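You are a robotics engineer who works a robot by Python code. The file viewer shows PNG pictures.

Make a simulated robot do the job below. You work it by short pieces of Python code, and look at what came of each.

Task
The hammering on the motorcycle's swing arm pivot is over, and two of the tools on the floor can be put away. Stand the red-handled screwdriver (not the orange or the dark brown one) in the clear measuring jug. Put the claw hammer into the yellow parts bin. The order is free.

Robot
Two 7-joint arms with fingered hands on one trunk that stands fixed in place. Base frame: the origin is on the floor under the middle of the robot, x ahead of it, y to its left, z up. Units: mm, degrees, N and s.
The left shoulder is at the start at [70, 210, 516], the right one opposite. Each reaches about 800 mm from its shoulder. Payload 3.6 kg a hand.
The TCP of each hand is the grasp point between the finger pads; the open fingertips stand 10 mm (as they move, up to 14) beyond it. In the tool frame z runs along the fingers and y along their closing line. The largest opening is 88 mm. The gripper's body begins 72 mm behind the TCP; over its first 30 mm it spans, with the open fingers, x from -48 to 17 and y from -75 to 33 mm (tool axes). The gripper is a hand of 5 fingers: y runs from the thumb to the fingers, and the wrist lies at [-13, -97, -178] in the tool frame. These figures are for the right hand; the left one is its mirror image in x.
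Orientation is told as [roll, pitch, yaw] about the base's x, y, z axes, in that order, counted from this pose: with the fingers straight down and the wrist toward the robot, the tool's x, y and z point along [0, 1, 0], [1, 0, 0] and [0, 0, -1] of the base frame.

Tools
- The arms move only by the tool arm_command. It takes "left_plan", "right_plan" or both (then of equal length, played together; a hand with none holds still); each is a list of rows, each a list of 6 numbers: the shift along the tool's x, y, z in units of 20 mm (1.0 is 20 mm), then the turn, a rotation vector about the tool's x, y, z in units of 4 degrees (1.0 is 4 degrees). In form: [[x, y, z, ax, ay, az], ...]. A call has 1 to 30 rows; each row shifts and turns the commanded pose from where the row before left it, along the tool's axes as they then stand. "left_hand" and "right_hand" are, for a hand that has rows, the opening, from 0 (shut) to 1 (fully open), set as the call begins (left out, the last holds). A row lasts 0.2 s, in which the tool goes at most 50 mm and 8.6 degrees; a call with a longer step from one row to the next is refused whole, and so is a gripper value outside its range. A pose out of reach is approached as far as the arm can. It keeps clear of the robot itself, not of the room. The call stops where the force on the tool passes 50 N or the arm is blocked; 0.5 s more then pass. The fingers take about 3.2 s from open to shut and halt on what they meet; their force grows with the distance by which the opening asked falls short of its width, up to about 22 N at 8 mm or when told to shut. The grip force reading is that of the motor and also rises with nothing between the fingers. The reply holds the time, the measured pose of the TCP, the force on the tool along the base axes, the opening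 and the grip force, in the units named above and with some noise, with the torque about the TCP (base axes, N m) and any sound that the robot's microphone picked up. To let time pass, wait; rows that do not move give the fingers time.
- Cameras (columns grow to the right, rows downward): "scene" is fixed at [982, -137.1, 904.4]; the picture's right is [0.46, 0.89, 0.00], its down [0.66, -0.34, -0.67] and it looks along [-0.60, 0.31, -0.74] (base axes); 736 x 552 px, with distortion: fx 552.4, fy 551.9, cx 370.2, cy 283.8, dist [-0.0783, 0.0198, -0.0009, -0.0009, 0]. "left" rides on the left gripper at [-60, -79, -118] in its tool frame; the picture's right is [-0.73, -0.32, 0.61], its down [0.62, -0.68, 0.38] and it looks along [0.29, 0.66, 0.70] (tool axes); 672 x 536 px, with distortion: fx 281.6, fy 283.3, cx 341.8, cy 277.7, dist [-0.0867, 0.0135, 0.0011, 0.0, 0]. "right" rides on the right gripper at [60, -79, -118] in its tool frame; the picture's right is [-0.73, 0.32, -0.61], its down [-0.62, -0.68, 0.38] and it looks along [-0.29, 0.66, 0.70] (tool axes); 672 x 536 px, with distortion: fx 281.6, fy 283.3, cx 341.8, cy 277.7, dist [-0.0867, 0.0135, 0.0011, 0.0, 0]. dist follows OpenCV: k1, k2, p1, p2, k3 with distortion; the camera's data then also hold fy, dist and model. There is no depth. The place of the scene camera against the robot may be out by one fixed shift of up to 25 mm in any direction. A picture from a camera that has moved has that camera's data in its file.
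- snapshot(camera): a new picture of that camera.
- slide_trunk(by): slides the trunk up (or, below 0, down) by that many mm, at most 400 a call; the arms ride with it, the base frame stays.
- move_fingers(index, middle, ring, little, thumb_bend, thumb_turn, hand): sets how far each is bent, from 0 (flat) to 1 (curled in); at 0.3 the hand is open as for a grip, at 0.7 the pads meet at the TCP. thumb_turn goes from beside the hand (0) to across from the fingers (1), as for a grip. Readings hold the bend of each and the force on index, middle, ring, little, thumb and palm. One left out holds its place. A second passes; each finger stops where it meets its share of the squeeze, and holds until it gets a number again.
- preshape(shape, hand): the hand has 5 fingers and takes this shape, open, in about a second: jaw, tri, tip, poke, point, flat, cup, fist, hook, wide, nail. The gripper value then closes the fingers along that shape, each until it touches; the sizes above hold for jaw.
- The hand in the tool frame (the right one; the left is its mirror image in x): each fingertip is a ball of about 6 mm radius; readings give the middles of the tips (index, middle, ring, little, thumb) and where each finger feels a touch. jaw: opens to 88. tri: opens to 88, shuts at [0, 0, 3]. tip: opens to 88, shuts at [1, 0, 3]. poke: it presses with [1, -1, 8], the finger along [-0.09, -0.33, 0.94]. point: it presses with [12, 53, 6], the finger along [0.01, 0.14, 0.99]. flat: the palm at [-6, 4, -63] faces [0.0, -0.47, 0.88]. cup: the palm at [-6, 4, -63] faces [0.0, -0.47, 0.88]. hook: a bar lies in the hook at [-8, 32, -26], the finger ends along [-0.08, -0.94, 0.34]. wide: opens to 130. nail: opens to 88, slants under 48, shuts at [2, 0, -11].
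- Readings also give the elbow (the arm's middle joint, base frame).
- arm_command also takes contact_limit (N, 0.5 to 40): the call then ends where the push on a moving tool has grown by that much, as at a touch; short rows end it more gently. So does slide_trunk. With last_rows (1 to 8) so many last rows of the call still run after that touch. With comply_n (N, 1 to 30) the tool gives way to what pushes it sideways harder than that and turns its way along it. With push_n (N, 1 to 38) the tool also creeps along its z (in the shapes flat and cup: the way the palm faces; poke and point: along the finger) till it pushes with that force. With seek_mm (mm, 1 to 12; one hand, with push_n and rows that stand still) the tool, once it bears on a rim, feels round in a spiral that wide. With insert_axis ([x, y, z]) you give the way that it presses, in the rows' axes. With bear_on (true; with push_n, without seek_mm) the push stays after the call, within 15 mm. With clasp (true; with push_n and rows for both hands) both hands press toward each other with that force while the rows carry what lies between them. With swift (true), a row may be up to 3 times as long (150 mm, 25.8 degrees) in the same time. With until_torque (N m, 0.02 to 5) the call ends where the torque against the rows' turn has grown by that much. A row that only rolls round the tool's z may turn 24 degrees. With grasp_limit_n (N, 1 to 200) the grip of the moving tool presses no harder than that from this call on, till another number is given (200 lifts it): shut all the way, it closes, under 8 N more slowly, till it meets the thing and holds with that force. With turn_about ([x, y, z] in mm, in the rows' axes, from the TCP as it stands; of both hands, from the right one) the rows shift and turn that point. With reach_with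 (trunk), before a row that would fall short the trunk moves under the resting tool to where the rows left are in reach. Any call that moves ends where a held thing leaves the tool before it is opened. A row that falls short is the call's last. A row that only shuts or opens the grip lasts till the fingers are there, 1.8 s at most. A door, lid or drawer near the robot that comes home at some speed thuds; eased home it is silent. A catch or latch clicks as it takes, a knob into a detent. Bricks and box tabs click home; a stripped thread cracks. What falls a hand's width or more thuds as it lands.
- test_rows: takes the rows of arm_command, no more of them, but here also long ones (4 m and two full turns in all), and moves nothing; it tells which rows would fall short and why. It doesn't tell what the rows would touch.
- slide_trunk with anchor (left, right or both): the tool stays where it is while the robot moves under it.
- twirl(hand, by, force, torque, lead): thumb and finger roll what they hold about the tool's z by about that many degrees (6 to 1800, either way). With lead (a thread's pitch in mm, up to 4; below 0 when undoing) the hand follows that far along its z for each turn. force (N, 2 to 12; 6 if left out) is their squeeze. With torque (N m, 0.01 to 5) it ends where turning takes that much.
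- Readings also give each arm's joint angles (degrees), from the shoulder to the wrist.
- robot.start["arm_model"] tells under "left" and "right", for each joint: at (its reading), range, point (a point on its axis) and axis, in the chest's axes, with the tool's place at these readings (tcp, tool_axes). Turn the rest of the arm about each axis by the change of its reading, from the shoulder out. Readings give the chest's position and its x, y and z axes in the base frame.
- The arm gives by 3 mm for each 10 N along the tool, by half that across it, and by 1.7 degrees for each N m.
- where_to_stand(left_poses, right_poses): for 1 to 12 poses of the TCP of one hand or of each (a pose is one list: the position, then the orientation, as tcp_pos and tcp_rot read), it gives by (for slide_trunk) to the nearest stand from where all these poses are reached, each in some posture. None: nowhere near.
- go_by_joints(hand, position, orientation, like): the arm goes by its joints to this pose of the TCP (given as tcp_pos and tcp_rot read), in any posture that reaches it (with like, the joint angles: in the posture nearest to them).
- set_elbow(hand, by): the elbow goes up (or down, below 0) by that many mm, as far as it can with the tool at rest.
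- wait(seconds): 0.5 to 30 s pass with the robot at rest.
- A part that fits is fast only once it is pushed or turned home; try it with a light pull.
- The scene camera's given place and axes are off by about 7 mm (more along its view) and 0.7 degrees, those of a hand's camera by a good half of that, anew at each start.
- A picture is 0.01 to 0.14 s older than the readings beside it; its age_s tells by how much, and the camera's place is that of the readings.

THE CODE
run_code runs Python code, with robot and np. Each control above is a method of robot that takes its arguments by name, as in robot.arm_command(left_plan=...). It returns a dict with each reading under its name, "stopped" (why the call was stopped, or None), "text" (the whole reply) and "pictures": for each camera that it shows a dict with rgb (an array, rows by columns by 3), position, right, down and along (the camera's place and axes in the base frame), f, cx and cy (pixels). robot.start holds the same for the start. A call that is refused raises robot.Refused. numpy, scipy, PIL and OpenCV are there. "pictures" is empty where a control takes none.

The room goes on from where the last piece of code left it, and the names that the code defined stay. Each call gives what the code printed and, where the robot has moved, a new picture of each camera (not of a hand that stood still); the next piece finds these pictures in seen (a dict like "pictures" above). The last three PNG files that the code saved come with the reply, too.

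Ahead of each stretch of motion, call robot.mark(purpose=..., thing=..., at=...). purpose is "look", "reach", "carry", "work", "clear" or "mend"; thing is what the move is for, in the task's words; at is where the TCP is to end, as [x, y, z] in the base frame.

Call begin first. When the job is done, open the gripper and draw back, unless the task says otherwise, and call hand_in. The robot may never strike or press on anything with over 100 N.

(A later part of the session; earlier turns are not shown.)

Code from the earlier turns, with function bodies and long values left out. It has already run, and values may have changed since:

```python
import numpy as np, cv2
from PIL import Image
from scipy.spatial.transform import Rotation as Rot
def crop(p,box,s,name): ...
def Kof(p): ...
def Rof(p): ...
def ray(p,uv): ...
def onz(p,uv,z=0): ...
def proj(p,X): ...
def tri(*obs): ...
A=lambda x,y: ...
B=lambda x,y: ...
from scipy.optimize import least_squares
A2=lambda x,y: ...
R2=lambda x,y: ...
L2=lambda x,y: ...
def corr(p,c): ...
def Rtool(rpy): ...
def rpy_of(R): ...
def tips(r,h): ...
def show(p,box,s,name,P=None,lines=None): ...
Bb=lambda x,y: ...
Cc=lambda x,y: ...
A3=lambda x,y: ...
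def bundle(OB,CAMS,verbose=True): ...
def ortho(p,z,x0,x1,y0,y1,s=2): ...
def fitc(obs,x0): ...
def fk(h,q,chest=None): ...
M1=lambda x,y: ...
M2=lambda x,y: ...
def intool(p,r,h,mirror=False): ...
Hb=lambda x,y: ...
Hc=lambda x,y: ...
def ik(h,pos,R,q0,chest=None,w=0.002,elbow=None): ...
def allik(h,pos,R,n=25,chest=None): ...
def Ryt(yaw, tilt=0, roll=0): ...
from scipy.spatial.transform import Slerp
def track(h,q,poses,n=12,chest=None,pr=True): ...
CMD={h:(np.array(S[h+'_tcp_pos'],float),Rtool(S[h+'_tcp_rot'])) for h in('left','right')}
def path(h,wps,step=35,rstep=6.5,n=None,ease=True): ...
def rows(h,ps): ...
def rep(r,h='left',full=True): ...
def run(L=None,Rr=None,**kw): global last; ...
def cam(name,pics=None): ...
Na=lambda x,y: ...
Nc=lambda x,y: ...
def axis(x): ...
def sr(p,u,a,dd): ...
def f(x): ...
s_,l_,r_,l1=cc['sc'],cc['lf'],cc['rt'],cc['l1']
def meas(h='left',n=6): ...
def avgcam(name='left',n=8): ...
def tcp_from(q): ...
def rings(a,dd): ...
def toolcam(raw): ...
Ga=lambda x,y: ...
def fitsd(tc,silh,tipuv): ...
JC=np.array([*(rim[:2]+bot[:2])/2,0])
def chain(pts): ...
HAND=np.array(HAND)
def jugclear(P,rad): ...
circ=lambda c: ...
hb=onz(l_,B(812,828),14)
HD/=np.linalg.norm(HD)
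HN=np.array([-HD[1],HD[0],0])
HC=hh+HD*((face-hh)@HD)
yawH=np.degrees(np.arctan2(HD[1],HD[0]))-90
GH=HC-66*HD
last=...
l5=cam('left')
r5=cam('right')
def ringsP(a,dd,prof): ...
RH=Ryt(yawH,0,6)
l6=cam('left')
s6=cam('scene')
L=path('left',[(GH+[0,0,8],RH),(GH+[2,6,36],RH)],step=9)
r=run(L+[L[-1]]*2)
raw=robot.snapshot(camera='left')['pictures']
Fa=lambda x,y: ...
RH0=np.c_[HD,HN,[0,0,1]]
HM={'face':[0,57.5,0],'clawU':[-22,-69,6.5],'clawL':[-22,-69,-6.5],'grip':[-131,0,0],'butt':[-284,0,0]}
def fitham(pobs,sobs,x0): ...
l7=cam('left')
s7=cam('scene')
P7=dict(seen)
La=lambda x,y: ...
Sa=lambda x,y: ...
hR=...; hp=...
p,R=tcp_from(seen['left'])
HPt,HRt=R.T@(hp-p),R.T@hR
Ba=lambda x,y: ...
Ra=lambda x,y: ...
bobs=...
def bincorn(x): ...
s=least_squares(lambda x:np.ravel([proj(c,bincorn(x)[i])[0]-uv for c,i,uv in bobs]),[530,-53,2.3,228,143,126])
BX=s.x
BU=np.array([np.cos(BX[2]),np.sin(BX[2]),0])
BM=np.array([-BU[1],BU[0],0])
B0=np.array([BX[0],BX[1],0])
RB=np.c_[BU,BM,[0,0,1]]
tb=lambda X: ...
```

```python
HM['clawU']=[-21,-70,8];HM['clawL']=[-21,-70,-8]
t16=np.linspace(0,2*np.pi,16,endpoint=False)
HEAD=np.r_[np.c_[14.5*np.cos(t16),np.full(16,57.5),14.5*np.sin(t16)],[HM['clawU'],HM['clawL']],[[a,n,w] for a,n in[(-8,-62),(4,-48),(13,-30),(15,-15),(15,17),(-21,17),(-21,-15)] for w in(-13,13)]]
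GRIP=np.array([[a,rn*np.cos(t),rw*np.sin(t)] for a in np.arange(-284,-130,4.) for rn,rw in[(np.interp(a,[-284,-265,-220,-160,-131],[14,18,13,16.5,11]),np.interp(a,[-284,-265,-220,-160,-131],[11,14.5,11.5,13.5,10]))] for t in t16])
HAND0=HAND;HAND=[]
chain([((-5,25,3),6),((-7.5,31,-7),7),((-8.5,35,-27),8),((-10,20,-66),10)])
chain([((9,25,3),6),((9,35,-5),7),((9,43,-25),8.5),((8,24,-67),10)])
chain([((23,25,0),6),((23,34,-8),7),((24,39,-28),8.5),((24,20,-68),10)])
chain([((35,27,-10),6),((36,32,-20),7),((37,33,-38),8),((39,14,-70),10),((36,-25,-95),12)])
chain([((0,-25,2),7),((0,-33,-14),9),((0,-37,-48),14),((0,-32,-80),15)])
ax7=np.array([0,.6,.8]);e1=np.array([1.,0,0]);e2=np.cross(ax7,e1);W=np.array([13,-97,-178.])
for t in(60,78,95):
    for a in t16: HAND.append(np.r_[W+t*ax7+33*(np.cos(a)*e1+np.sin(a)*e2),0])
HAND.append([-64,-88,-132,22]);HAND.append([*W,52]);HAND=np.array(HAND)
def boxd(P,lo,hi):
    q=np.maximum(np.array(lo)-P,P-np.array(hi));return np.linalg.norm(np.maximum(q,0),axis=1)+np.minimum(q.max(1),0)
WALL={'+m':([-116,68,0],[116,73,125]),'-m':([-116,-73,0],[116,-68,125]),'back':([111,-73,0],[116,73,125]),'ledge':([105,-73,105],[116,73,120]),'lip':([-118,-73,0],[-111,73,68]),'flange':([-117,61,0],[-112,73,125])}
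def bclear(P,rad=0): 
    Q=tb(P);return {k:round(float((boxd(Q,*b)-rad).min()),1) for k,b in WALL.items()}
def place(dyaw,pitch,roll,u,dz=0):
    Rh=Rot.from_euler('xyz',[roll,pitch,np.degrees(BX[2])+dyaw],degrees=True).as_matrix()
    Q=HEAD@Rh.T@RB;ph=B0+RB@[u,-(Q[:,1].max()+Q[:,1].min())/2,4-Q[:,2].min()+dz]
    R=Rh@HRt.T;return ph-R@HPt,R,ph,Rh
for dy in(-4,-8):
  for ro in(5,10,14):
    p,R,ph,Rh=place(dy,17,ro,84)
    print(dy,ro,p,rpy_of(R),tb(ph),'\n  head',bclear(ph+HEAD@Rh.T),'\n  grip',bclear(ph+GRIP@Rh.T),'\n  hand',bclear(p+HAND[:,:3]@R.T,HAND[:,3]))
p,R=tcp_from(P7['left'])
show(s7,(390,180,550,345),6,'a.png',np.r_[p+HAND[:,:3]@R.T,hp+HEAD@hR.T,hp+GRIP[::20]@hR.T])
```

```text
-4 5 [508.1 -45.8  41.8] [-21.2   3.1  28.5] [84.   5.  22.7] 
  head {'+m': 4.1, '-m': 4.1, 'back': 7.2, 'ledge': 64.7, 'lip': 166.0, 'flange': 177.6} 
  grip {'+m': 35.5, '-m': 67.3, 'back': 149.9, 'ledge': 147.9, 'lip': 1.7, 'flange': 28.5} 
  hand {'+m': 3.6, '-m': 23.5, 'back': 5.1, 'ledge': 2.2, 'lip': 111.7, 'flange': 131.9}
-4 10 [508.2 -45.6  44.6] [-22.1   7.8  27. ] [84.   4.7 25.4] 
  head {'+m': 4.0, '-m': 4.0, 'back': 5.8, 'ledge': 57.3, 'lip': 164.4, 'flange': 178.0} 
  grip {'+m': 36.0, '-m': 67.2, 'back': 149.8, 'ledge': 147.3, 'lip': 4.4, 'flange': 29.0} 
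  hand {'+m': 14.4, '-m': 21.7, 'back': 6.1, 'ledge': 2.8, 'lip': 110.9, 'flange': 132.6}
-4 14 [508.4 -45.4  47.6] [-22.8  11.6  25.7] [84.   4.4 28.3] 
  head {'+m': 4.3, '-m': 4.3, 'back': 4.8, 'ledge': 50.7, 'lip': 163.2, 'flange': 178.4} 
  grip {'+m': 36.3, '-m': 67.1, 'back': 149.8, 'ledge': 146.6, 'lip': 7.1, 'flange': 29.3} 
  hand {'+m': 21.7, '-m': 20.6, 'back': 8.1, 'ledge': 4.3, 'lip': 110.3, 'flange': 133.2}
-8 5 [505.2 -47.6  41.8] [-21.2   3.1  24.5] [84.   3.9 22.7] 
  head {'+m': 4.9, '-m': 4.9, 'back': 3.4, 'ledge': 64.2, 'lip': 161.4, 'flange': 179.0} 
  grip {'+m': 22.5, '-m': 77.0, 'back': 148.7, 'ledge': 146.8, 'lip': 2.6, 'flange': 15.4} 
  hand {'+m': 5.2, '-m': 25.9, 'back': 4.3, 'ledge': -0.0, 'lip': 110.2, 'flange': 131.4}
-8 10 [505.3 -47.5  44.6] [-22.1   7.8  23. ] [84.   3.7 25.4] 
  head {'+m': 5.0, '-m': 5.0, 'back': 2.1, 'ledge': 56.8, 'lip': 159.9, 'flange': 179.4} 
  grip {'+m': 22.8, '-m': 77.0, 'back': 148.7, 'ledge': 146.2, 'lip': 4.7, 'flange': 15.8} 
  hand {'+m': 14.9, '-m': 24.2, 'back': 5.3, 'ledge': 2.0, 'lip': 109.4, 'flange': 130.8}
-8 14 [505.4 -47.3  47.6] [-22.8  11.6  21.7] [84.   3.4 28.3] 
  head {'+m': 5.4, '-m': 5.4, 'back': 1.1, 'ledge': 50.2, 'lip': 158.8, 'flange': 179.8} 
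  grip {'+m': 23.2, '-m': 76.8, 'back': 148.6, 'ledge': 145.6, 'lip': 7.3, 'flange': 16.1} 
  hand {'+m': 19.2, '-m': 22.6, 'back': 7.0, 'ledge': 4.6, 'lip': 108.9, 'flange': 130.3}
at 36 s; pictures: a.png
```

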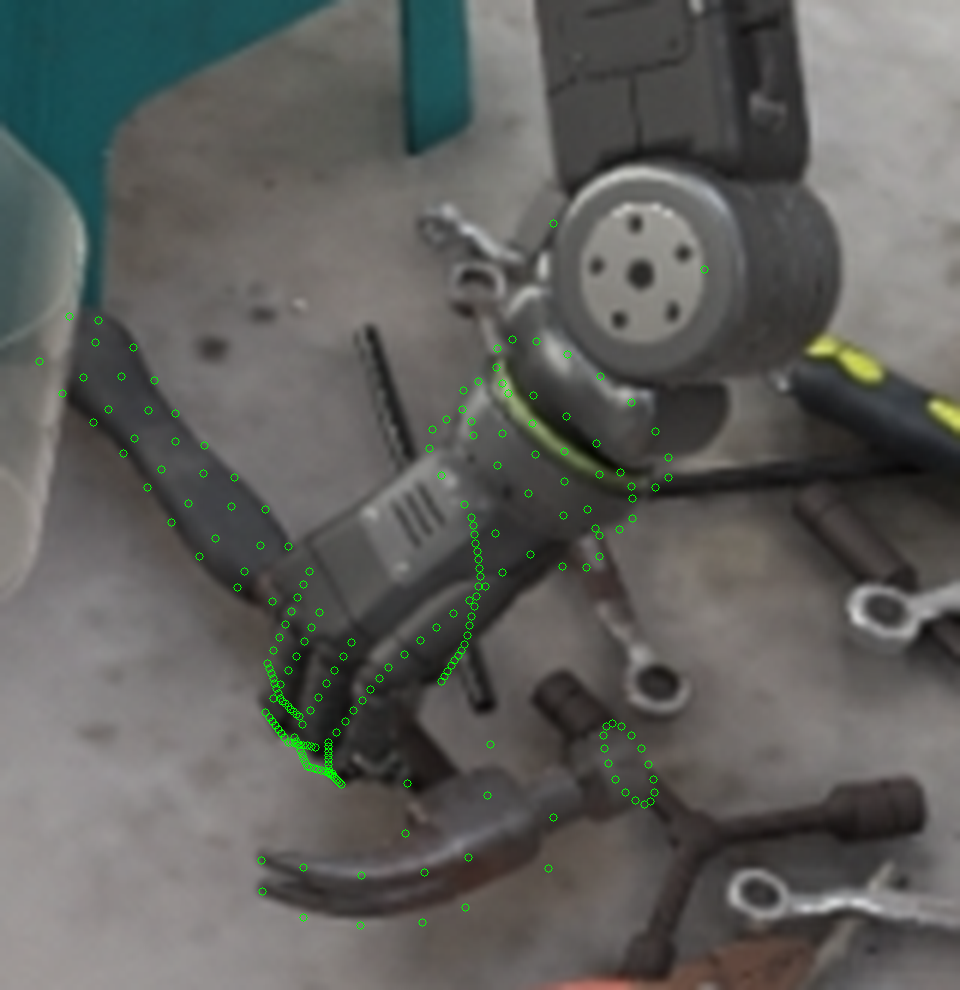

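```python
PB,RBt,phB,RhB=place(-6,17.5,9,74)
HOV=PB+[0,0,138]-6*BU
print(PB,rpy_of(RBt),bclear(phB+GRIP@RhB.T),bclear(PB+HAND[:,:3]@RBt.T,HAND[:,3]))
sl=Slerp([0,1],Rot.from_matrix([RH,RBt]));Rm=lambda t:sl(t).as_matrix()
L=path('left',[((436,358,130),Ryt(yawH,-6,6)),((452,335,190),Ryt(yawH+8,-11,7)),((485,160,212),Ryt(yawH+66,-18,9)),(HOV+[-4,22,12],Ryt(yawH+118,-21,9)),(HOV,RBt)],step=27,rstep=6)
print(len(L),robot.test_rows(left_plan=rows('left',L))['text'])
print(robot.test_rows(left_plan=rows('left',L[1::2]+[(HOV,RBt),(PB,RBt)]))['text'])
q=np.array(last['left_joint angles'])
for p,R in L+[(PB,RBt)]:
    q,e=ik('left',p,R,q,w=0.02);Gp=p+(HPt+GRIP@HRt.T)@R.T;Hp=p+(HPt+HEAD@HRt.T)@R.T
    rho=np.linalg.norm(Gp[:,:2]-JC[:2],axis=1);cj=np.hypot(np.maximum(rho-60,0),np.maximum(Gp[:,2]-145,0)).min()
    print(p,'butt',p+R@(HPt+HRt@HM['butt']),'jug',round(cj),'headz',round(Hp[:,2].min()),'peg',round(np.linalg.norm(p+R@W-[628,450,308])),q,round(e,1))
```

```text
[513.3 -53.9  44.4] [-22.4   6.8  25.3] {'+m': 29.8, '-m': 72.1, 'back': 158.9, 'ledge': 156.1, 'lip': 2.7, 'flange': 22.8} {'+m': 13.0, '-m': 23.4, 'back': 12.8, 'ledge': 10.0, 'lip': 100.5, 'flange': 123.6}
28 every row is in reach
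left fingertips at the last pose, as now bent (base frame): [[527.0, -55.0, 179.0], [522.0, -48.0, 176.0], [515.0, -35.0, 173.0], [507.0, -22.0, 178.0], [506.0, -63.0, 182.0]]
every row is in reach
left fingertips at the last pose, as now bent (base frame): [[523.0, -51.0, 41.0], [518.0, -43.0, 37.0], [511.0, -31.0, 35.0], [503.0, -17.0, 39.0], [501.0, -58.0, 44.0]]
[423.8 351.9  57.3] butt [207.8 355.   44.2] jug 10 headz 44 peg 190 [  67.9   59.3 -111.    73.6  130.   -52.4 -108.5] 0.0
[426.5 355.6  77. ] butt [210.3 358.2  69.1] jug 12 headz 62 peg 177 [  70.8   60.3 -111.4   74.8  129.   -55.5 -105.9] 0.0
[430.7 357.7 102.7] butt [214.4 359.5 101.7] jug 14 headz 85 peg 162 [  74.6   61.3 -111.6   76.   128.   -59.6 -102.4] 0.0
[435.5 358.  127.6] butt [219.2 359.1 133.7] jug 13 headz 108 peg 151 [  78.    61.7 -111.7   76.7  127.4  -63.8  -99.1] 0.0
[441.6 353.6 155.7] butt [225.9 343.1 168.9] jug 12 headz 134 peg 147 [  81.8   62.3 -111.7   78.4  127.   -66.5  -92.7] 0.0
[448.5 342.5 181.9] butt [234.4 319.1 202.2] jug 41 headz 157 peg 148 [  85.4   62.1 -111.6   80.2  126.7  -68.4  -85.4] 0.0
[453.7 330.7 191.7] butt [242.4 291.4 217.3] jug 54 headz 165 peg 151 [  86.7   61.5 -111.7   81.1  127.1  -67.7  -79.3] 0.0
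[457.8 318.  195.9] butt [251.9 257.8 224.3] jug 60 headz 168 peg 156 [  87.4   61.5 -111.9   82.8  127.3  -64.7  -72.7] 0.0
[461.5 303.6 199.6] butt [263.1 223.1 230.7] jug 67 headz 171 peg 163 [  88.1   61.5 -112.3   85.   127.1  -61.3  -65.6] 0.0
[464.9 287.9 202.8] butt [276.  188.  236.6] jug 78 headz 174 peg 171 [  89.    61.4 -112.9   87.5  126.4  -57.4  -58. ] 0.0
[468.1 270.9 205.4] butt [290.6 152.7 241.8] jug 98 headz 175 peg 181 [  90.    61.1 -113.8   90.1  125.1  -53.3  -49.8] 0.0
[471.  253.  207.6] butt [306.7 117.7 246.4] jug 121 headz 176 peg 193 [  91.2   60.4 -115.    92.8  123.2  -49.   -41. ] 0.0
[473.8 234.4 209.3] butt [324.5  83.5 250.5] jug 143 headz 177 peg 206 [  92.6   59.4 -116.7   95.5  120.5  -44.5  -31.4] 0.0
[476.6 215.3 210.5] butt [343.7  50.3 254. ] jug 164 headz 177 peg 221 [  94.4   57.9 -119.    98.1  116.9  -40.   -20.7] 0.0
[479.4 195.9 211.4] butt [364.3  18.5 256.9] jug 185 headz 177 peg 237 [  96.4   55.9 -121.7  100.4  112.4  -35.6   -8.8] 0.0
[482.4 176.5 211.9] butt [386.2 -11.5 259.1] jug 205 headz 176 peg 254 [  98.8   53.2 -124.9  102.5  106.6  -31.4    4.7] 0.0
[485.5 157.2 212. ] butt [409.2 -39.3 260.8] jug 224 headz 176 peg 271 [ 100.9   50.  -128.   104.3   98.8  -27.8   20.4] 0.0
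[488.6 137.1 211.7] butt [432.6 -65.8 261.8] jug 244 headz 175 peg 291 [ 101.3   47.2 -128.6  106.2   86.6  -26.2   39.5] 0.0
[491.7 115.7 211. ] butt [456.5 -91.5 262.3] jug 266 headz 174 peg 313 [  98.8   45.3 -125.4  107.6   73.3  -28.8   58.3] 0.0
[494.8  93.5 209.9] butt [ 480.7 -115.9  262.4] jug 288 headz 173 peg 336 [  95.6   43.  -121.3  108.6   63.   -33.5   73.7] 0.0
[497.9  70.8 208.3] butt [ 505.1 -138.6  262.1] jug 310 headz 171 peg 361 [  92.6   39.9 -117.7  108.9   55.6  -38.9   86.2] 0.0
[501.   47.9 206.4] butt [ 529.3 -159.4  261.3] jug 333 headz 168 peg 386 [  90.1   36.2 -114.9  108.5   50.6  -44.5   96.8] 0.0
[504.1  25.2 203.9] butt [ 553.2 -177.8  260.1] jug 354 headz 165 peg 412 [  88.    32.  -112.7  107.3   47.2  -50.   105.8] 0.0
[507.3   3.1 201.1] butt [ 576.7 -193.7  258.4] jug 376 headz 162 peg 438 [  86.1   27.4 -110.9  105.4   45.2  -55.4  113.6] 0.0
[510.4 -18.2 197.8] butt [ 599.4 -206.6  256.1] jug 396 headz 158 peg 465 [  84.5   22.7 -109.5  102.8   44.   -60.4  120.4] 0.0
[513.7 -38.3 193.9] butt [ 620.9 -216.4  253.7] jug 414 headz 154 peg 490 [  82.9   17.9 -108.3   99.6   43.2  -65.   126.6] 0.0
[516.2 -52.1 186.5] butt [ 633.9 -222.   250.2] jug 426 headz 146 peg 509 [  81.1   14.4 -108.2   97.2   40.4  -68.2  131.9] 0.0
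[517.4 -58.4 182.4] butt [ 639.8 -224.2  248. ] jug 431 headz 142 peg 518 [  80.2   12.7 -108.2   95.8   39.1  -69.6  134.2] 0.0
[513.3 -53.9  44.4] butt [ 635.8 -219.8  110. ] jug 420 headz 4 peg 522 [  65.1    6.9 -114.9   76.4   26.   -57.1  138.5] 0.0
at 36 s; pictures: scene
```

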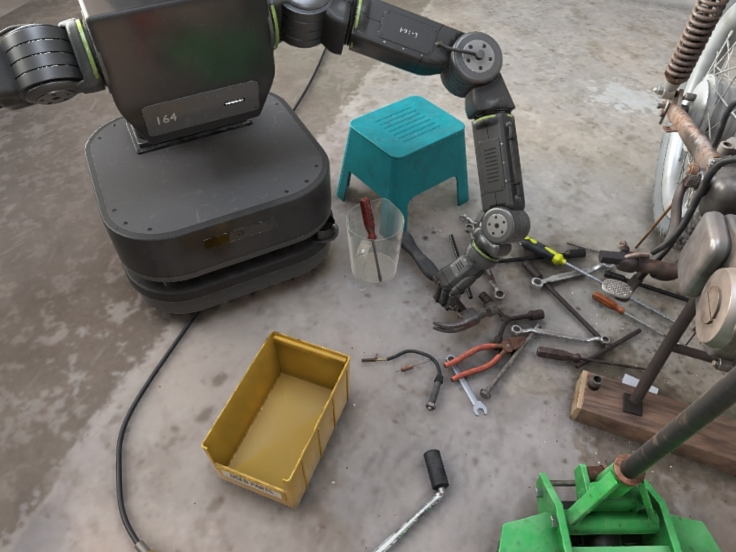

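```python
robot.mark(purpose='carry',thing='claw hammer',at=[float(v) for v in PB])
L=path('left',[((436,367,142),Ryt(yawH,-6,6)),((452,340,197),Ryt(yawH+8,-11,7)),((485,160,212),Ryt(yawH+66,-18,9)),(HOV+[-4,22,12],Ryt(yawH+118,-21,9)),(HOV,RBt)],step=27,rstep=6)
print(len(L))
r=run(L);rep(r)
pic={c:robot.snapshot(camera=c)['pictures'][c] for c in('left','scene','right')}
def binlines():
    C=bincorn(BX);C0=C.copy();C0[:,2]=0;return [np.r_[C,C[:1]],np.r_[C0,C0[:1]]]
p,R=tcp_from(pic['left']);print(p,rpy_of(R))
KP=p+(HPt+np.r_[np.array(list(HM.values()),float),HEAD[:16]]@HRt.T)@R.T
show(cam('left',pic),(140,100,600,536),2.5,'a.png',KP,binlines())
show(cam('scene',pic),(160,280,400,530),4.5,'b.png',KP,binlines())
show(cam('right',pic),(0,40,260,300),4,'c.png',KP,binlines())
```

```text
28
t 42.4 stopped None
  tcp_pos [516.8, -58.8, 182.2]
  tcp_rot [-22.2, 6.9, 25.2]
  force [-0.1, -0.2, -5.3]
  ft_torque [-0.02, 0.01, -0.03]
  gripper_width 9.5
  gripper_force 22.1
  bend [0.65, 0.66, 0.66, 0.71, 0.64, 1.0]
  finger forces [13.6, 4.9, 3.2, 0.1, 19.1, 0.1]
  fingertips [[-0.9, 11.2, 3.1], [9.8, 11.3, 2.8], [25.2, 9.0, 0.7], [34.8, 6.4, -11.4], [0.6, -12.2, 1.5]]
  joint angles [80.2, 12.9, -108.2, 96.3, 38.9, -70.0, 134.4]
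  elbow [366.6, 252.0, 453.2]
  left_touch [[-1.6, 8.4, 2.3], [9.7, 7.1, 2.4], [24.3, 6.0, 0.1], None, [2.0, -7.4, 0.9]]
  left joints allow a turn about the tool's z of [190.0, -110.0]
  chest [2.8, -1.6, 514.4]  cmd [517.4 -58.4 182.4] [-22.4   6.8  25.3]
[516.6 -59.8 182. ] [-22.2   6.9  25.4]
at 42 s; pictures: scene, left, a.png, b.png, c.png
```

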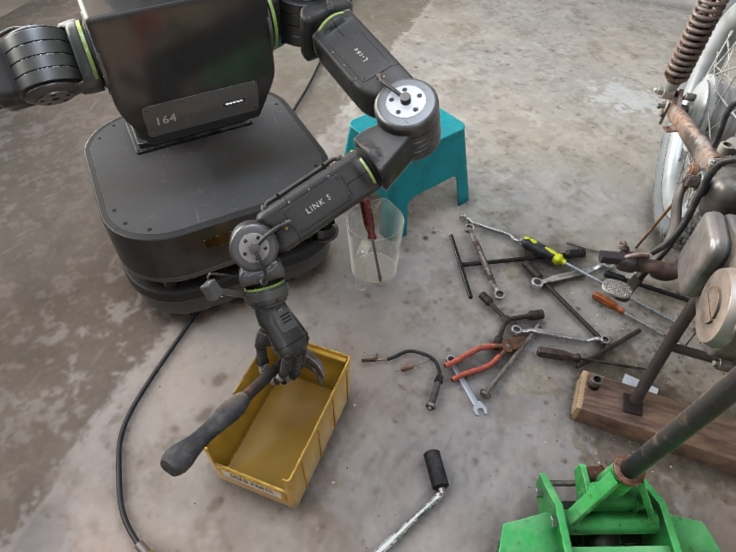

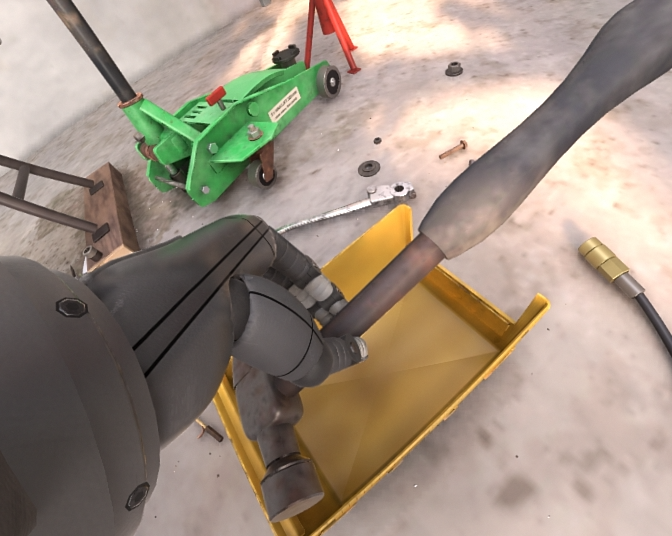

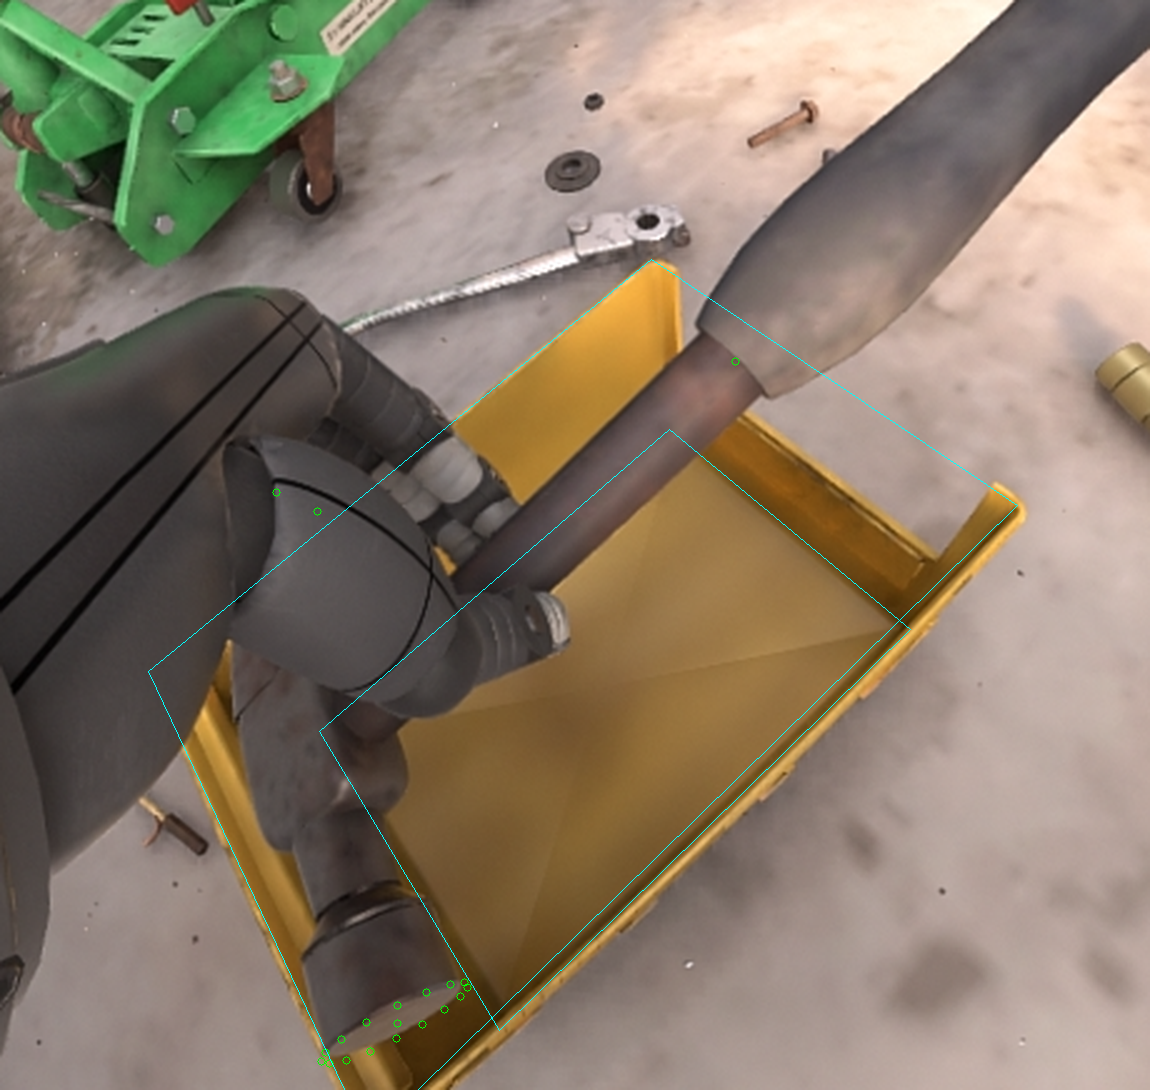

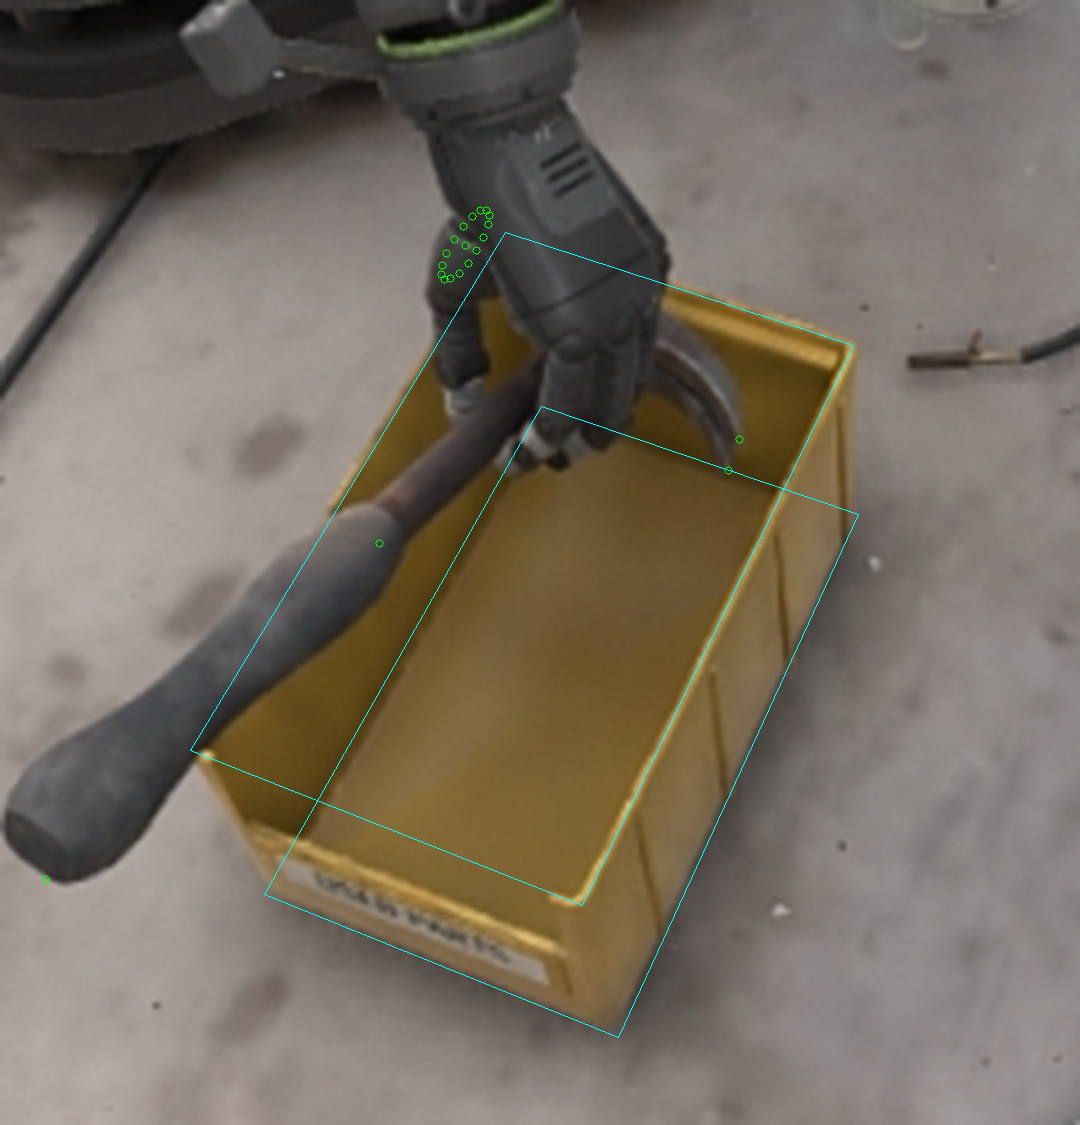

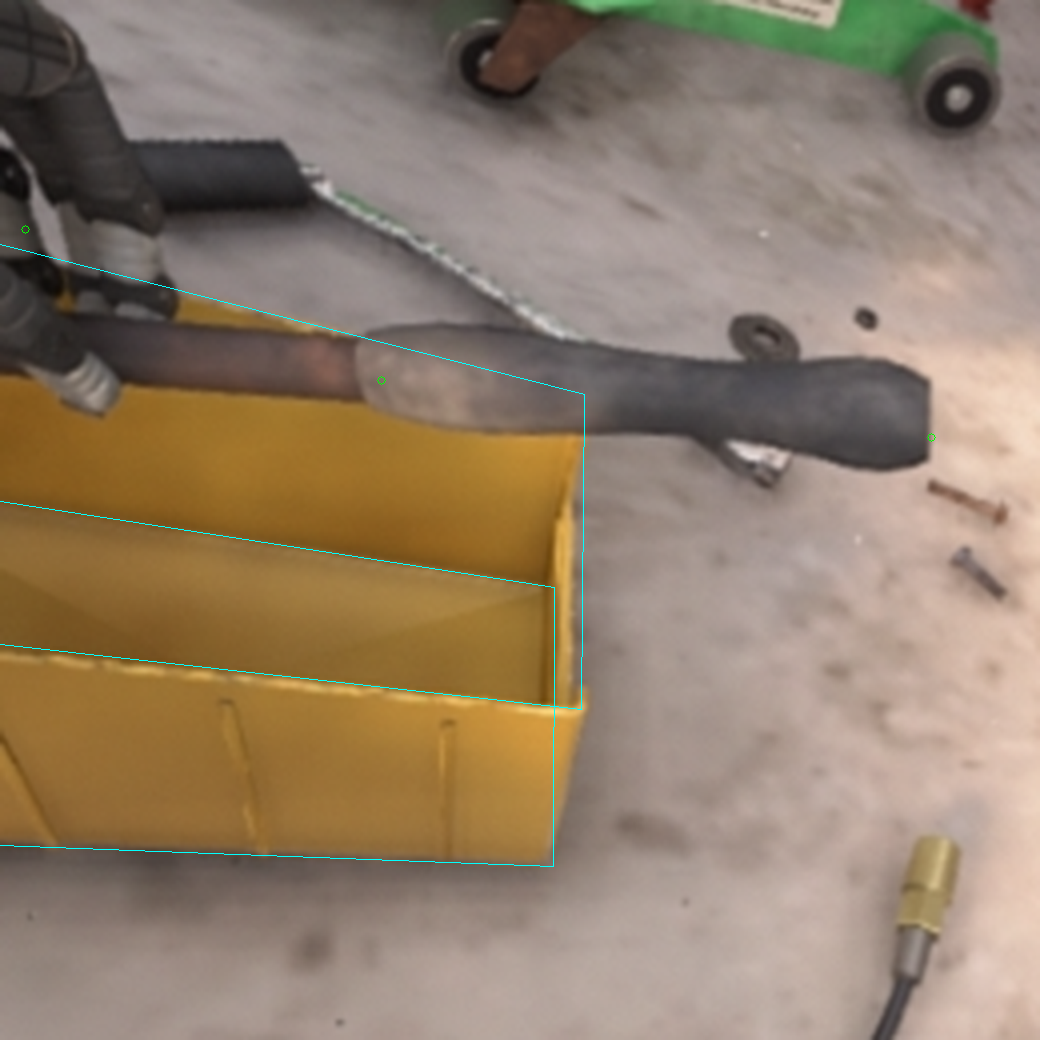

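```python
l8,s8,r8=[cam(c,pic) for c in('left','scene','right')]
Lb=lambda x,y:(140+x/2.5-.5,100+y/2.5-.5);Sb=lambda x,y:(160+x/4.5-.5,280+y/4.5-.5);Rb=lambda x,y:(x/4-.5,40+y/4-.5)
print('rim seen by left',[tb(onz(l8,Lb(*u),124)) for u in[(1022,512),(760,785),(500,1035),(660,260),(500,385),(250,895)]])
print('floor edge',[tb(onz(l8,Lb(*u),4)) for u in[(895,628),(700,812),(505,1000)]])
print('butt',tri((s8,Sb(38,842)),(r8,Rb(925,420))))
hp,hR=fitham([(l8,'face',Lb(396,1018),1),(l8,'grip',Lb(732,362),1),(s8,'clawU',Sb(738,436),1),(s8,'clawL',Sb(727,468),1),(s8,'butt',Sb(38,842),1),(r8,'butt',Rb(925,420),1)],
 [(l8,Lb(695,338),Lb(762,397)),(l8,Lb(520,503),Lb(570,578)),(s8,Sb(420,455),Sb(447,485)),(r8,Rb(220,325),Rb(215,388))],np.r_[p+R@HPt,Rot.from_matrix(R@HRt).as_rotvec()])
print(tb(hp),tb(p+R@HPt),Rot.from_matrix(hR).as_euler('xyz',degrees=True))
Q=tb(hp+HEAD@hR.T);print(Q.min(0),Q.max(0))
for dz in(130,135,138,141): print(dz,bclear(hp+6*BU-[0,0,dz]+GRIP@hR.T))
```

```text
rim seen by left [array([-114.6,   74.6,  124. ]), array([ -9.7,  74.3, 124. ]), array([ 76.1,  74.8, 124. ]), array([-117.3,  -70.3,  124. ]), array([-39.2, -72. , 124. ]), array([115.1,   8.5, 124. ])]
floor edge [array([-109.8,   68. ,    4. ]), array([ 2.5, 64.7,  4. ]), array([106.3,  66. ,   4. ])]
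butt (array([ 633.4, -223.4,  256.5]), [0.1, 0.1])
res [ 0.1  1.2  0.1 -0.3  0.6 -0.3  0.8 -0.2 -1.6 -0.8  0.7 -0.1 -0.5 -0.5
 -2.   0.9]
[ 68.2   5.  161.5] [ 67.6   6.  162.5] [  6.4  19.9 124.9]
[ 34.7 -62.4 141.7] [ 91.8  64.2 182.5]
130 {'+m': 25.2, '-m': 75.6, 'back': 156.2, 'ledge': 151.5, 'lip': 16.8, 'flange': 18.2}
135 {'+m': 25.2, '-m': 75.6, 'back': 156.2, 'ledge': 152.2, 'lip': 12.2, 'flange': 18.2}
138 {'+m': 25.2, '-m': 75.6, 'back': 156.2, 'ledge': 152.7, 'lip': 9.5, 'flange': 18.2}
141 {'+m': 25.2, '-m': 75.6, 'back': 156.2, 'ledge': 153.3, 'lip': 6.6, 'flange': 18.2}
at 42 s; pictures: none, as the robot has not moved
```

```python
pc,Rc=CMD['left'];HPt,HRt=Rc.T@(hp-pc),Rc.T@hR
PB,RBt,phB,RhB=place(-6.5,17.8,6.5,73);PB=PB+0.8*BM
print(PB,rpy_of(RBt),bclear(phB+GRIP@RhB.T),bclear(PB+HAND[:,:3]@RBt.T,HAND[:,3]))
robot.mark(purpose='carry',thing='claw hammer',at=[float(v) for v in PB])
L=path('left',[(PB+[0,0,65]-4*BU,RBt),(PB+[0,0,8],RBt)],step=10,ease=False)+[(PB+[0,0,z],RBt) for z in(5,2,0,-2,-4,-6)]
r=run(L,contact_limit=4.0);rep(r)
pic={c:robot.snapshot(camera=c)['pictures'][c] for c in('left','scene','right')}
show(cam('left',pic),(140,0,672,536),2,'a.png',None,binlines()[:1])
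show(cam('scene',pic),(160,280,400,530),4.5,'b.png',None,binlines()[:1])
show(cam('right',pic),(0,40,260,300),4,'c.png',None,binlines()[:1])
```

```text
[515.1 -55.   42. ] [-20.3   7.2  26.1] {'+m': 28.1, '-m': 73.3, 'back': 159.5, 'ledge': 156.8, 'lip': 2.4, 'flange': 21.0} {'+m': 12.7, '-m': 23.1, 'back': 17.7, 'ledge': 14.9, 'lip': 98.6, 'flange': 121.5}
t 49.4 stopped None
  tcp_pos [514.3, -53.9, 36.0]
  tcp_rot [-20.2, 7.2, 26.2]
  force [-0.7, -1.0, -5.3]
  ft_torque [-0.01, -0.02, 0.02]
  gripper_width 8.4
  gripper_force 21.7
  bend [0.67, 0.68, 0.68, 0.71, 0.64, 1.0]
  finger forces [11.2, 3.5, 3.0, 0.0, 16.8, 0.0]
  fingertips [[-0.3, 8.9, 2.9], [8.7, 8.7, 3.1], [24.5, 7.4, -0.1], [34.8, 6.4, -11.4], [0.6, -12.2, 1.5]]
  joint angles [64.7, 5.1, -115.3, 73.3, 28.6, -57.3, 136.6]
  elbow [346.4, 209.7, 372.8]
  left_touch [[-0.4, 8.3, 0.0], [7.8, 5.5, 1.1], [22.9, 4.8, -1.0], None, [2.7, -9.1, -0.9]]
  left joints allow a turn about the tool's z of [130.0, -70.0]
  chest [1.1, -0.9, 514.8]  cmd [515.1 -55.   36. ] [-20.3   7.2  26.1]
at 49 s; pictures: scene, left, a.png, b.png, c.png
```

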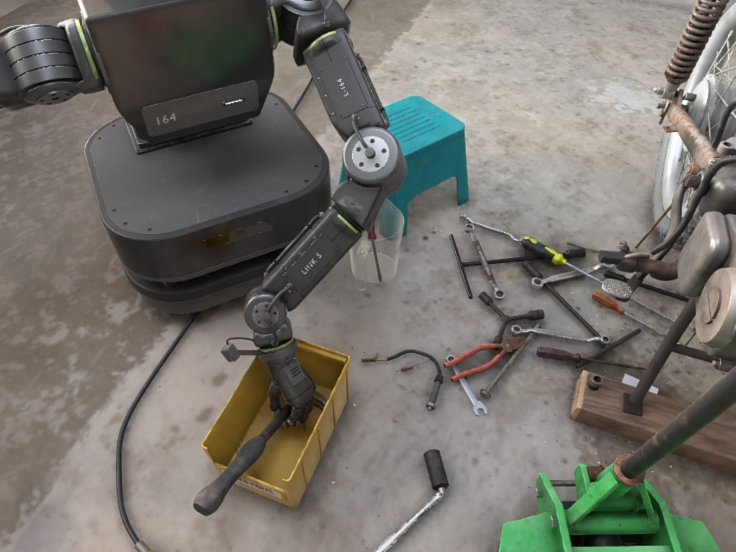

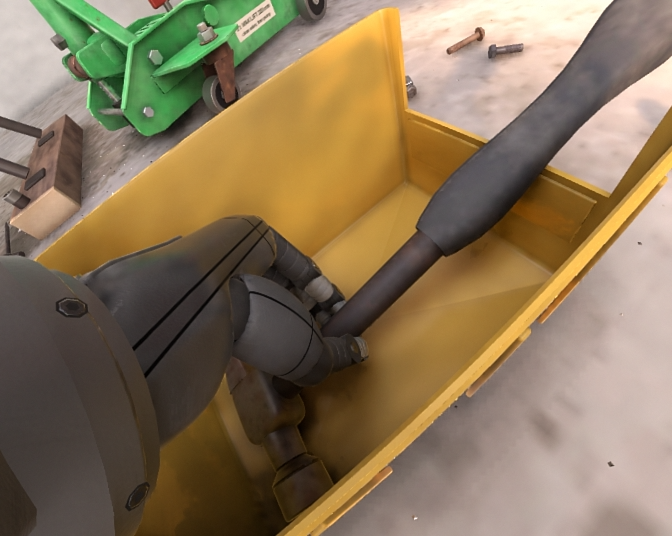

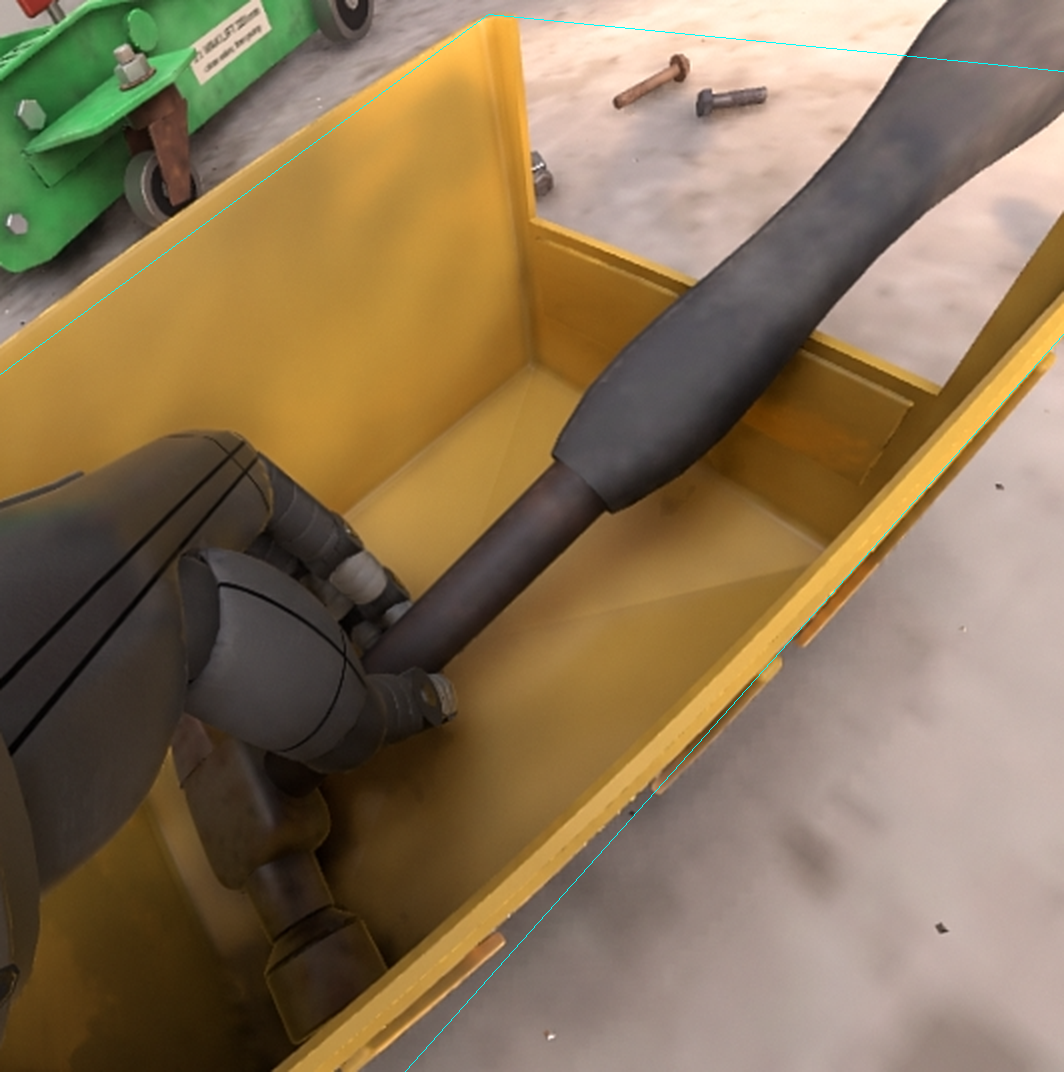

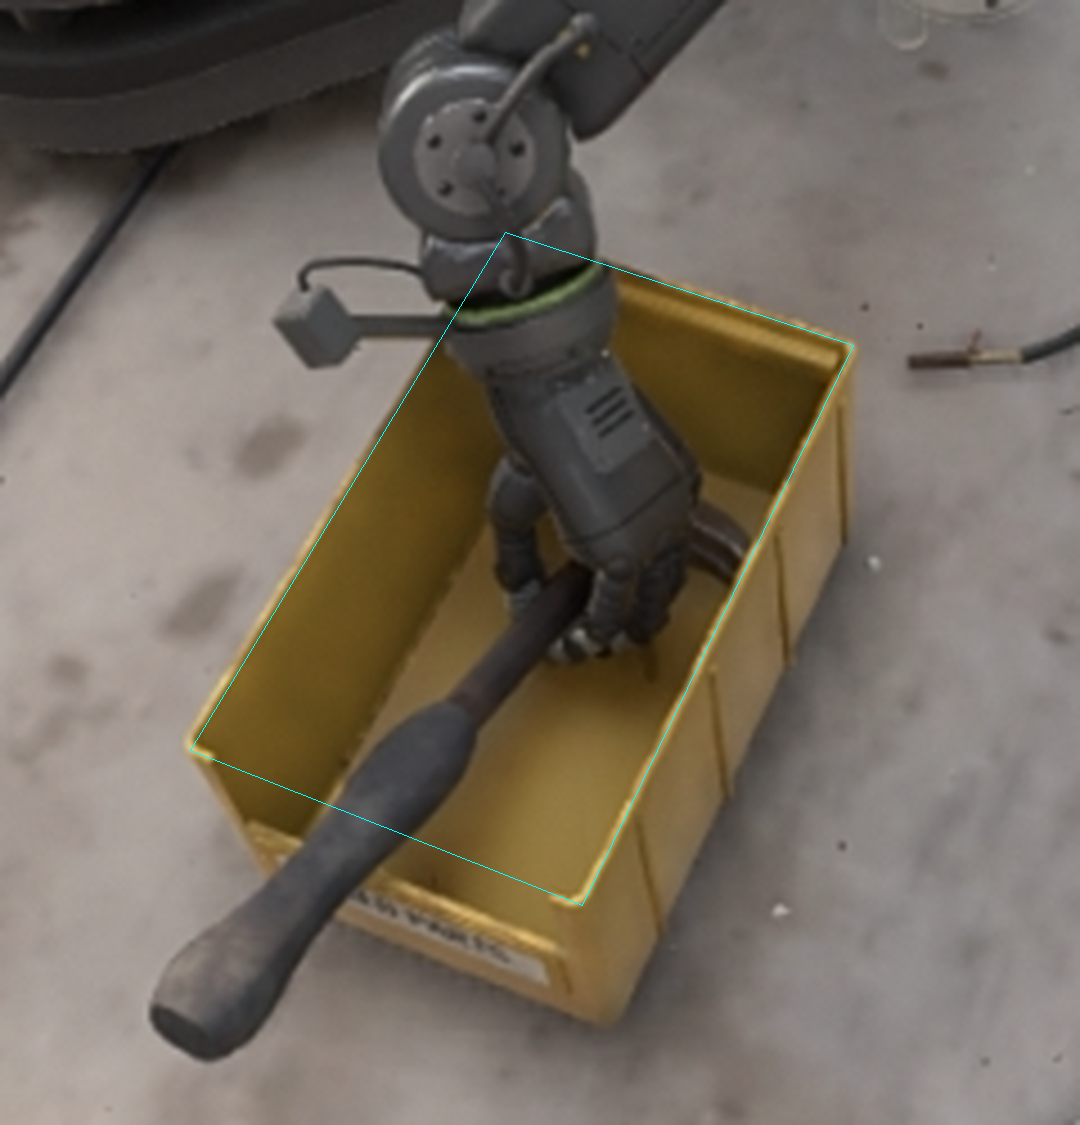

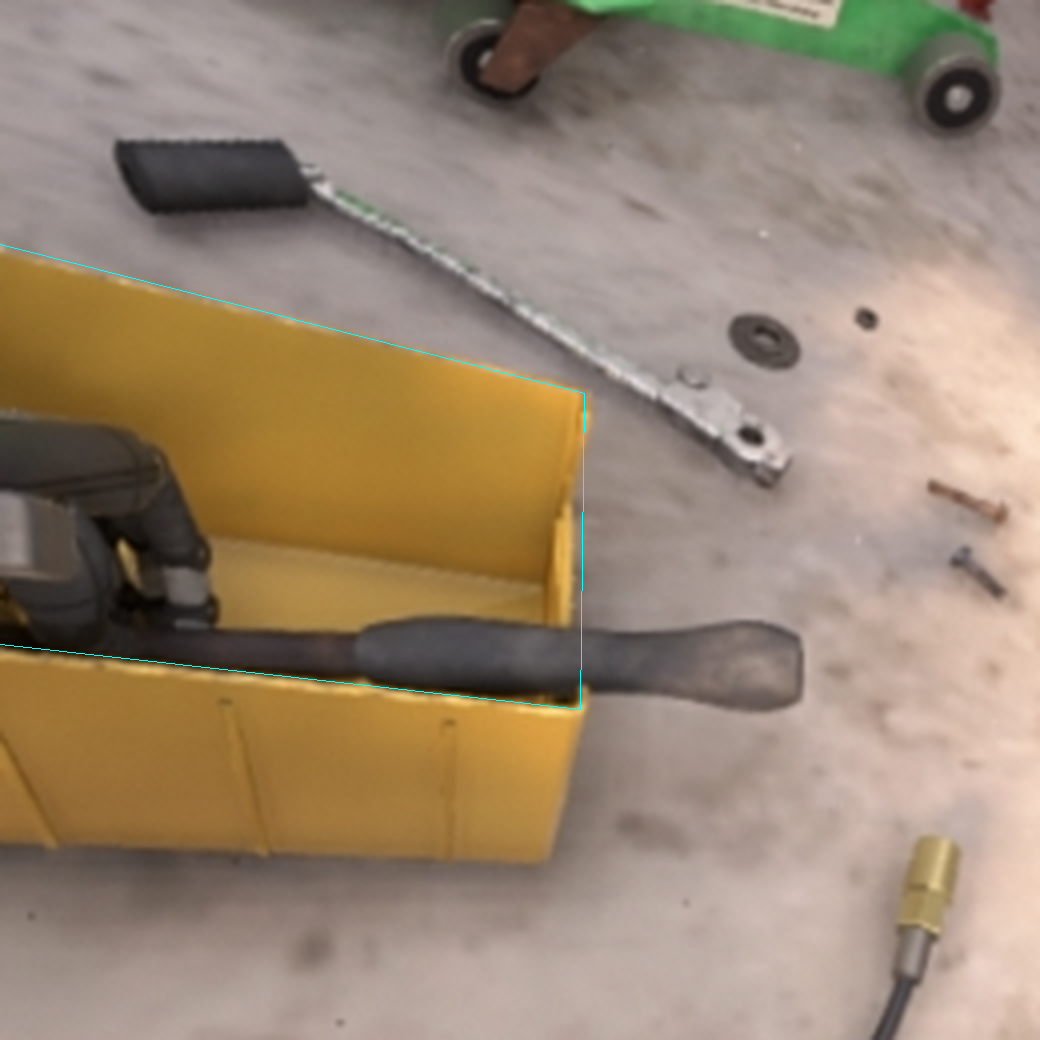

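```python
p0=CMD['left'][0].copy()
L=[(p0+[0,0,-z]-min(z,3)*0.5*BM,RBt) for z in(1.2,2.4,3.6,4.8,6)]
r=run(L,contact_limit=3.0);rep(r)
```

```text
t 51.0 stopped stopped in row 5 (left hand): the force on the tool changed by as much as was asked; the commanded pose now lies on the row's line, as far along as the tool got
  tcp_pos [515.3, -53.2, 33.6]
  tcp_rot [-20.2, 7.2, 26.2]
  force [0.2, 0.9, -5.7]
  ft_torque [-0.04, 0.03, 0.02]
  gripper_width 7.7
  gripper_force 22.1
  bend [0.69, 0.69, 0.69, 0.7, 0.65, 1.0]
  finger forces [12.3, 2.4, 2.8, 0.7, 16.5, 0.0]
  fingertips [[-1.5, 8.2, 2.5], [10.8, 7.9, 3.1], [23.3, 7.5, 0.0], [35.5, 9.1, -10.7], [2.0, -9.1, 1.1]]
  joint angles [64.3, 5.1, -115.2, 72.5, 28.4, -56.8, 136.4]
  elbow [340.3, 211.6, 371.1]
  left_touch [[-3.7, 9.1, -3.2], [9.6, 5.1, -1.0], [23.5, 4.7, -1.6], [35.0, 4.8, -10.0], [1.9, -7.2, -4.2]]
  left joints allow a turn about the tool's z of [130.0, -70.0]
  stopped in row 5 (left hand) the force on the tool changed by as much as was asked; the commanded pose now lies on the row's line, as far along as the tool got
  chest [1.3, -0.9, 514.7]  cmd [515.3 -53.2  33.6] [-20.2   7.2  26.2]
at 51 s; pictures: scene, left
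```

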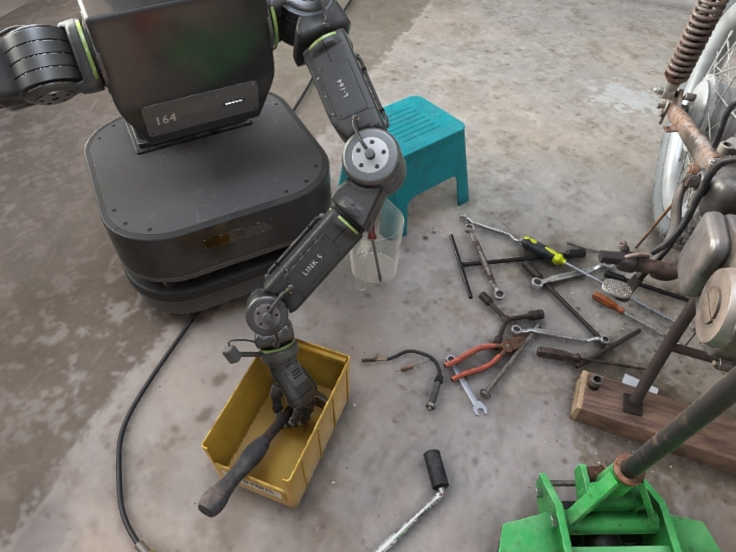

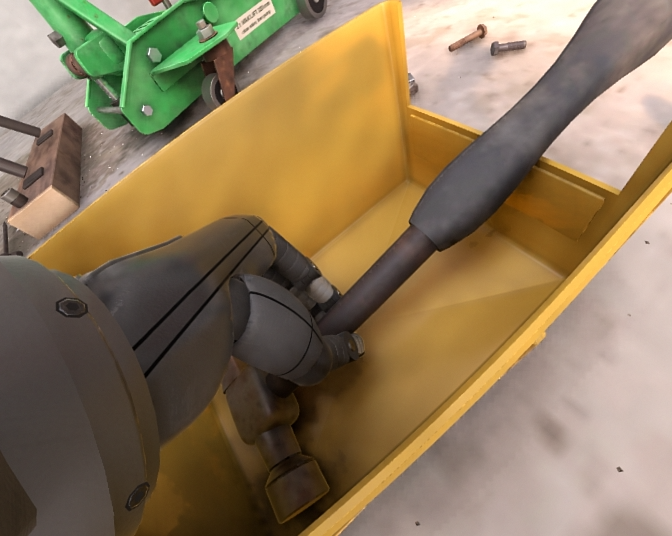

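```python
END=np.array([470,60,300.])
robot.mark(purpose='clear',thing='claw hammer',at=[float(v) for v in END])
r=run([CMD['left']],left_hand=0.42);rep(r)
pic={c:robot.snapshot(camera=c)['pictures'][c] for c in('left','scene')}
show(cam('scene',pic),(160,280,400,530),4.5,'b.png',None,binlines()[:1])
p0,Rn=CMD['left']
L=path('left',[(p0+[0,0,35]-2*BM,Rn),(p0+[0,0,135]-5*BM,Rn),(END,Ryt(0,-8,6))],step=22)
print([min(bclear(p+HAND[:,:3]@R.T,HAND[:,3]).values()) for p,R in L]);print(robot.test_rows(left_plan=rows('left',L))['text'])
```

```text
t 52.5 stopped None
  tcp_pos [515.4, -53.3, 33.7]
  tcp_rot [-20.2, 7.2, 26.2]
  force [0.0, 0.1, -0.2]
  ft_torque [0.0, 0.0, 0.0]
  gripper_width 37.1
  gripper_force 0.1
  bend [0.53, 0.54, 0.53, 0.53, 0.54, 1.0]
  finger forces [0.0, 0.0, 0.0, 0.1, 0.0, 0.1]
  fingertips [[-5.0, 23.7, 3.0], [10.0, 24.2, 3.5], [23.1, 25.2, -0.2], [36.9, 26.1, -10.6], [0.0, -25.7, 1.3]]
  joint angles [64.2, 5.0, -115.1, 72.4, 28.4, -56.7, 136.3]
  elbow [341.6, 211.2, 371.1]
  left_mean force [-0.03, -0.2, -1.87]
  right_mean force [0.12, -0.02, 0.01]
  left joints allow a turn about the tool's z of [130.0, -70.0]
  chest [0.9, -0.8, 514.8]  cmd [515.3 -53.2  33.6] [-20.2   7.2  26.2]
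[12.7, 19.3, 19.4, 18.7, 19.1, 28.7, 39.2, 52.3, 66.8, 80.6, 94.6, 108.7, 122.7, 136.3, 149.4, 158.0, 162.2]
every row is in reach
left fingertips at the last pose, as now bent (base frame): [[494.0, 54.0, 295.0], [494.0, 69.0, 293.0], [495.0, 83.0, 294.0], [497.0, 97.0, 302.0], [446.0, 60.0, 301.0]]
at 53 s; pictures: scene, left, b.png
```

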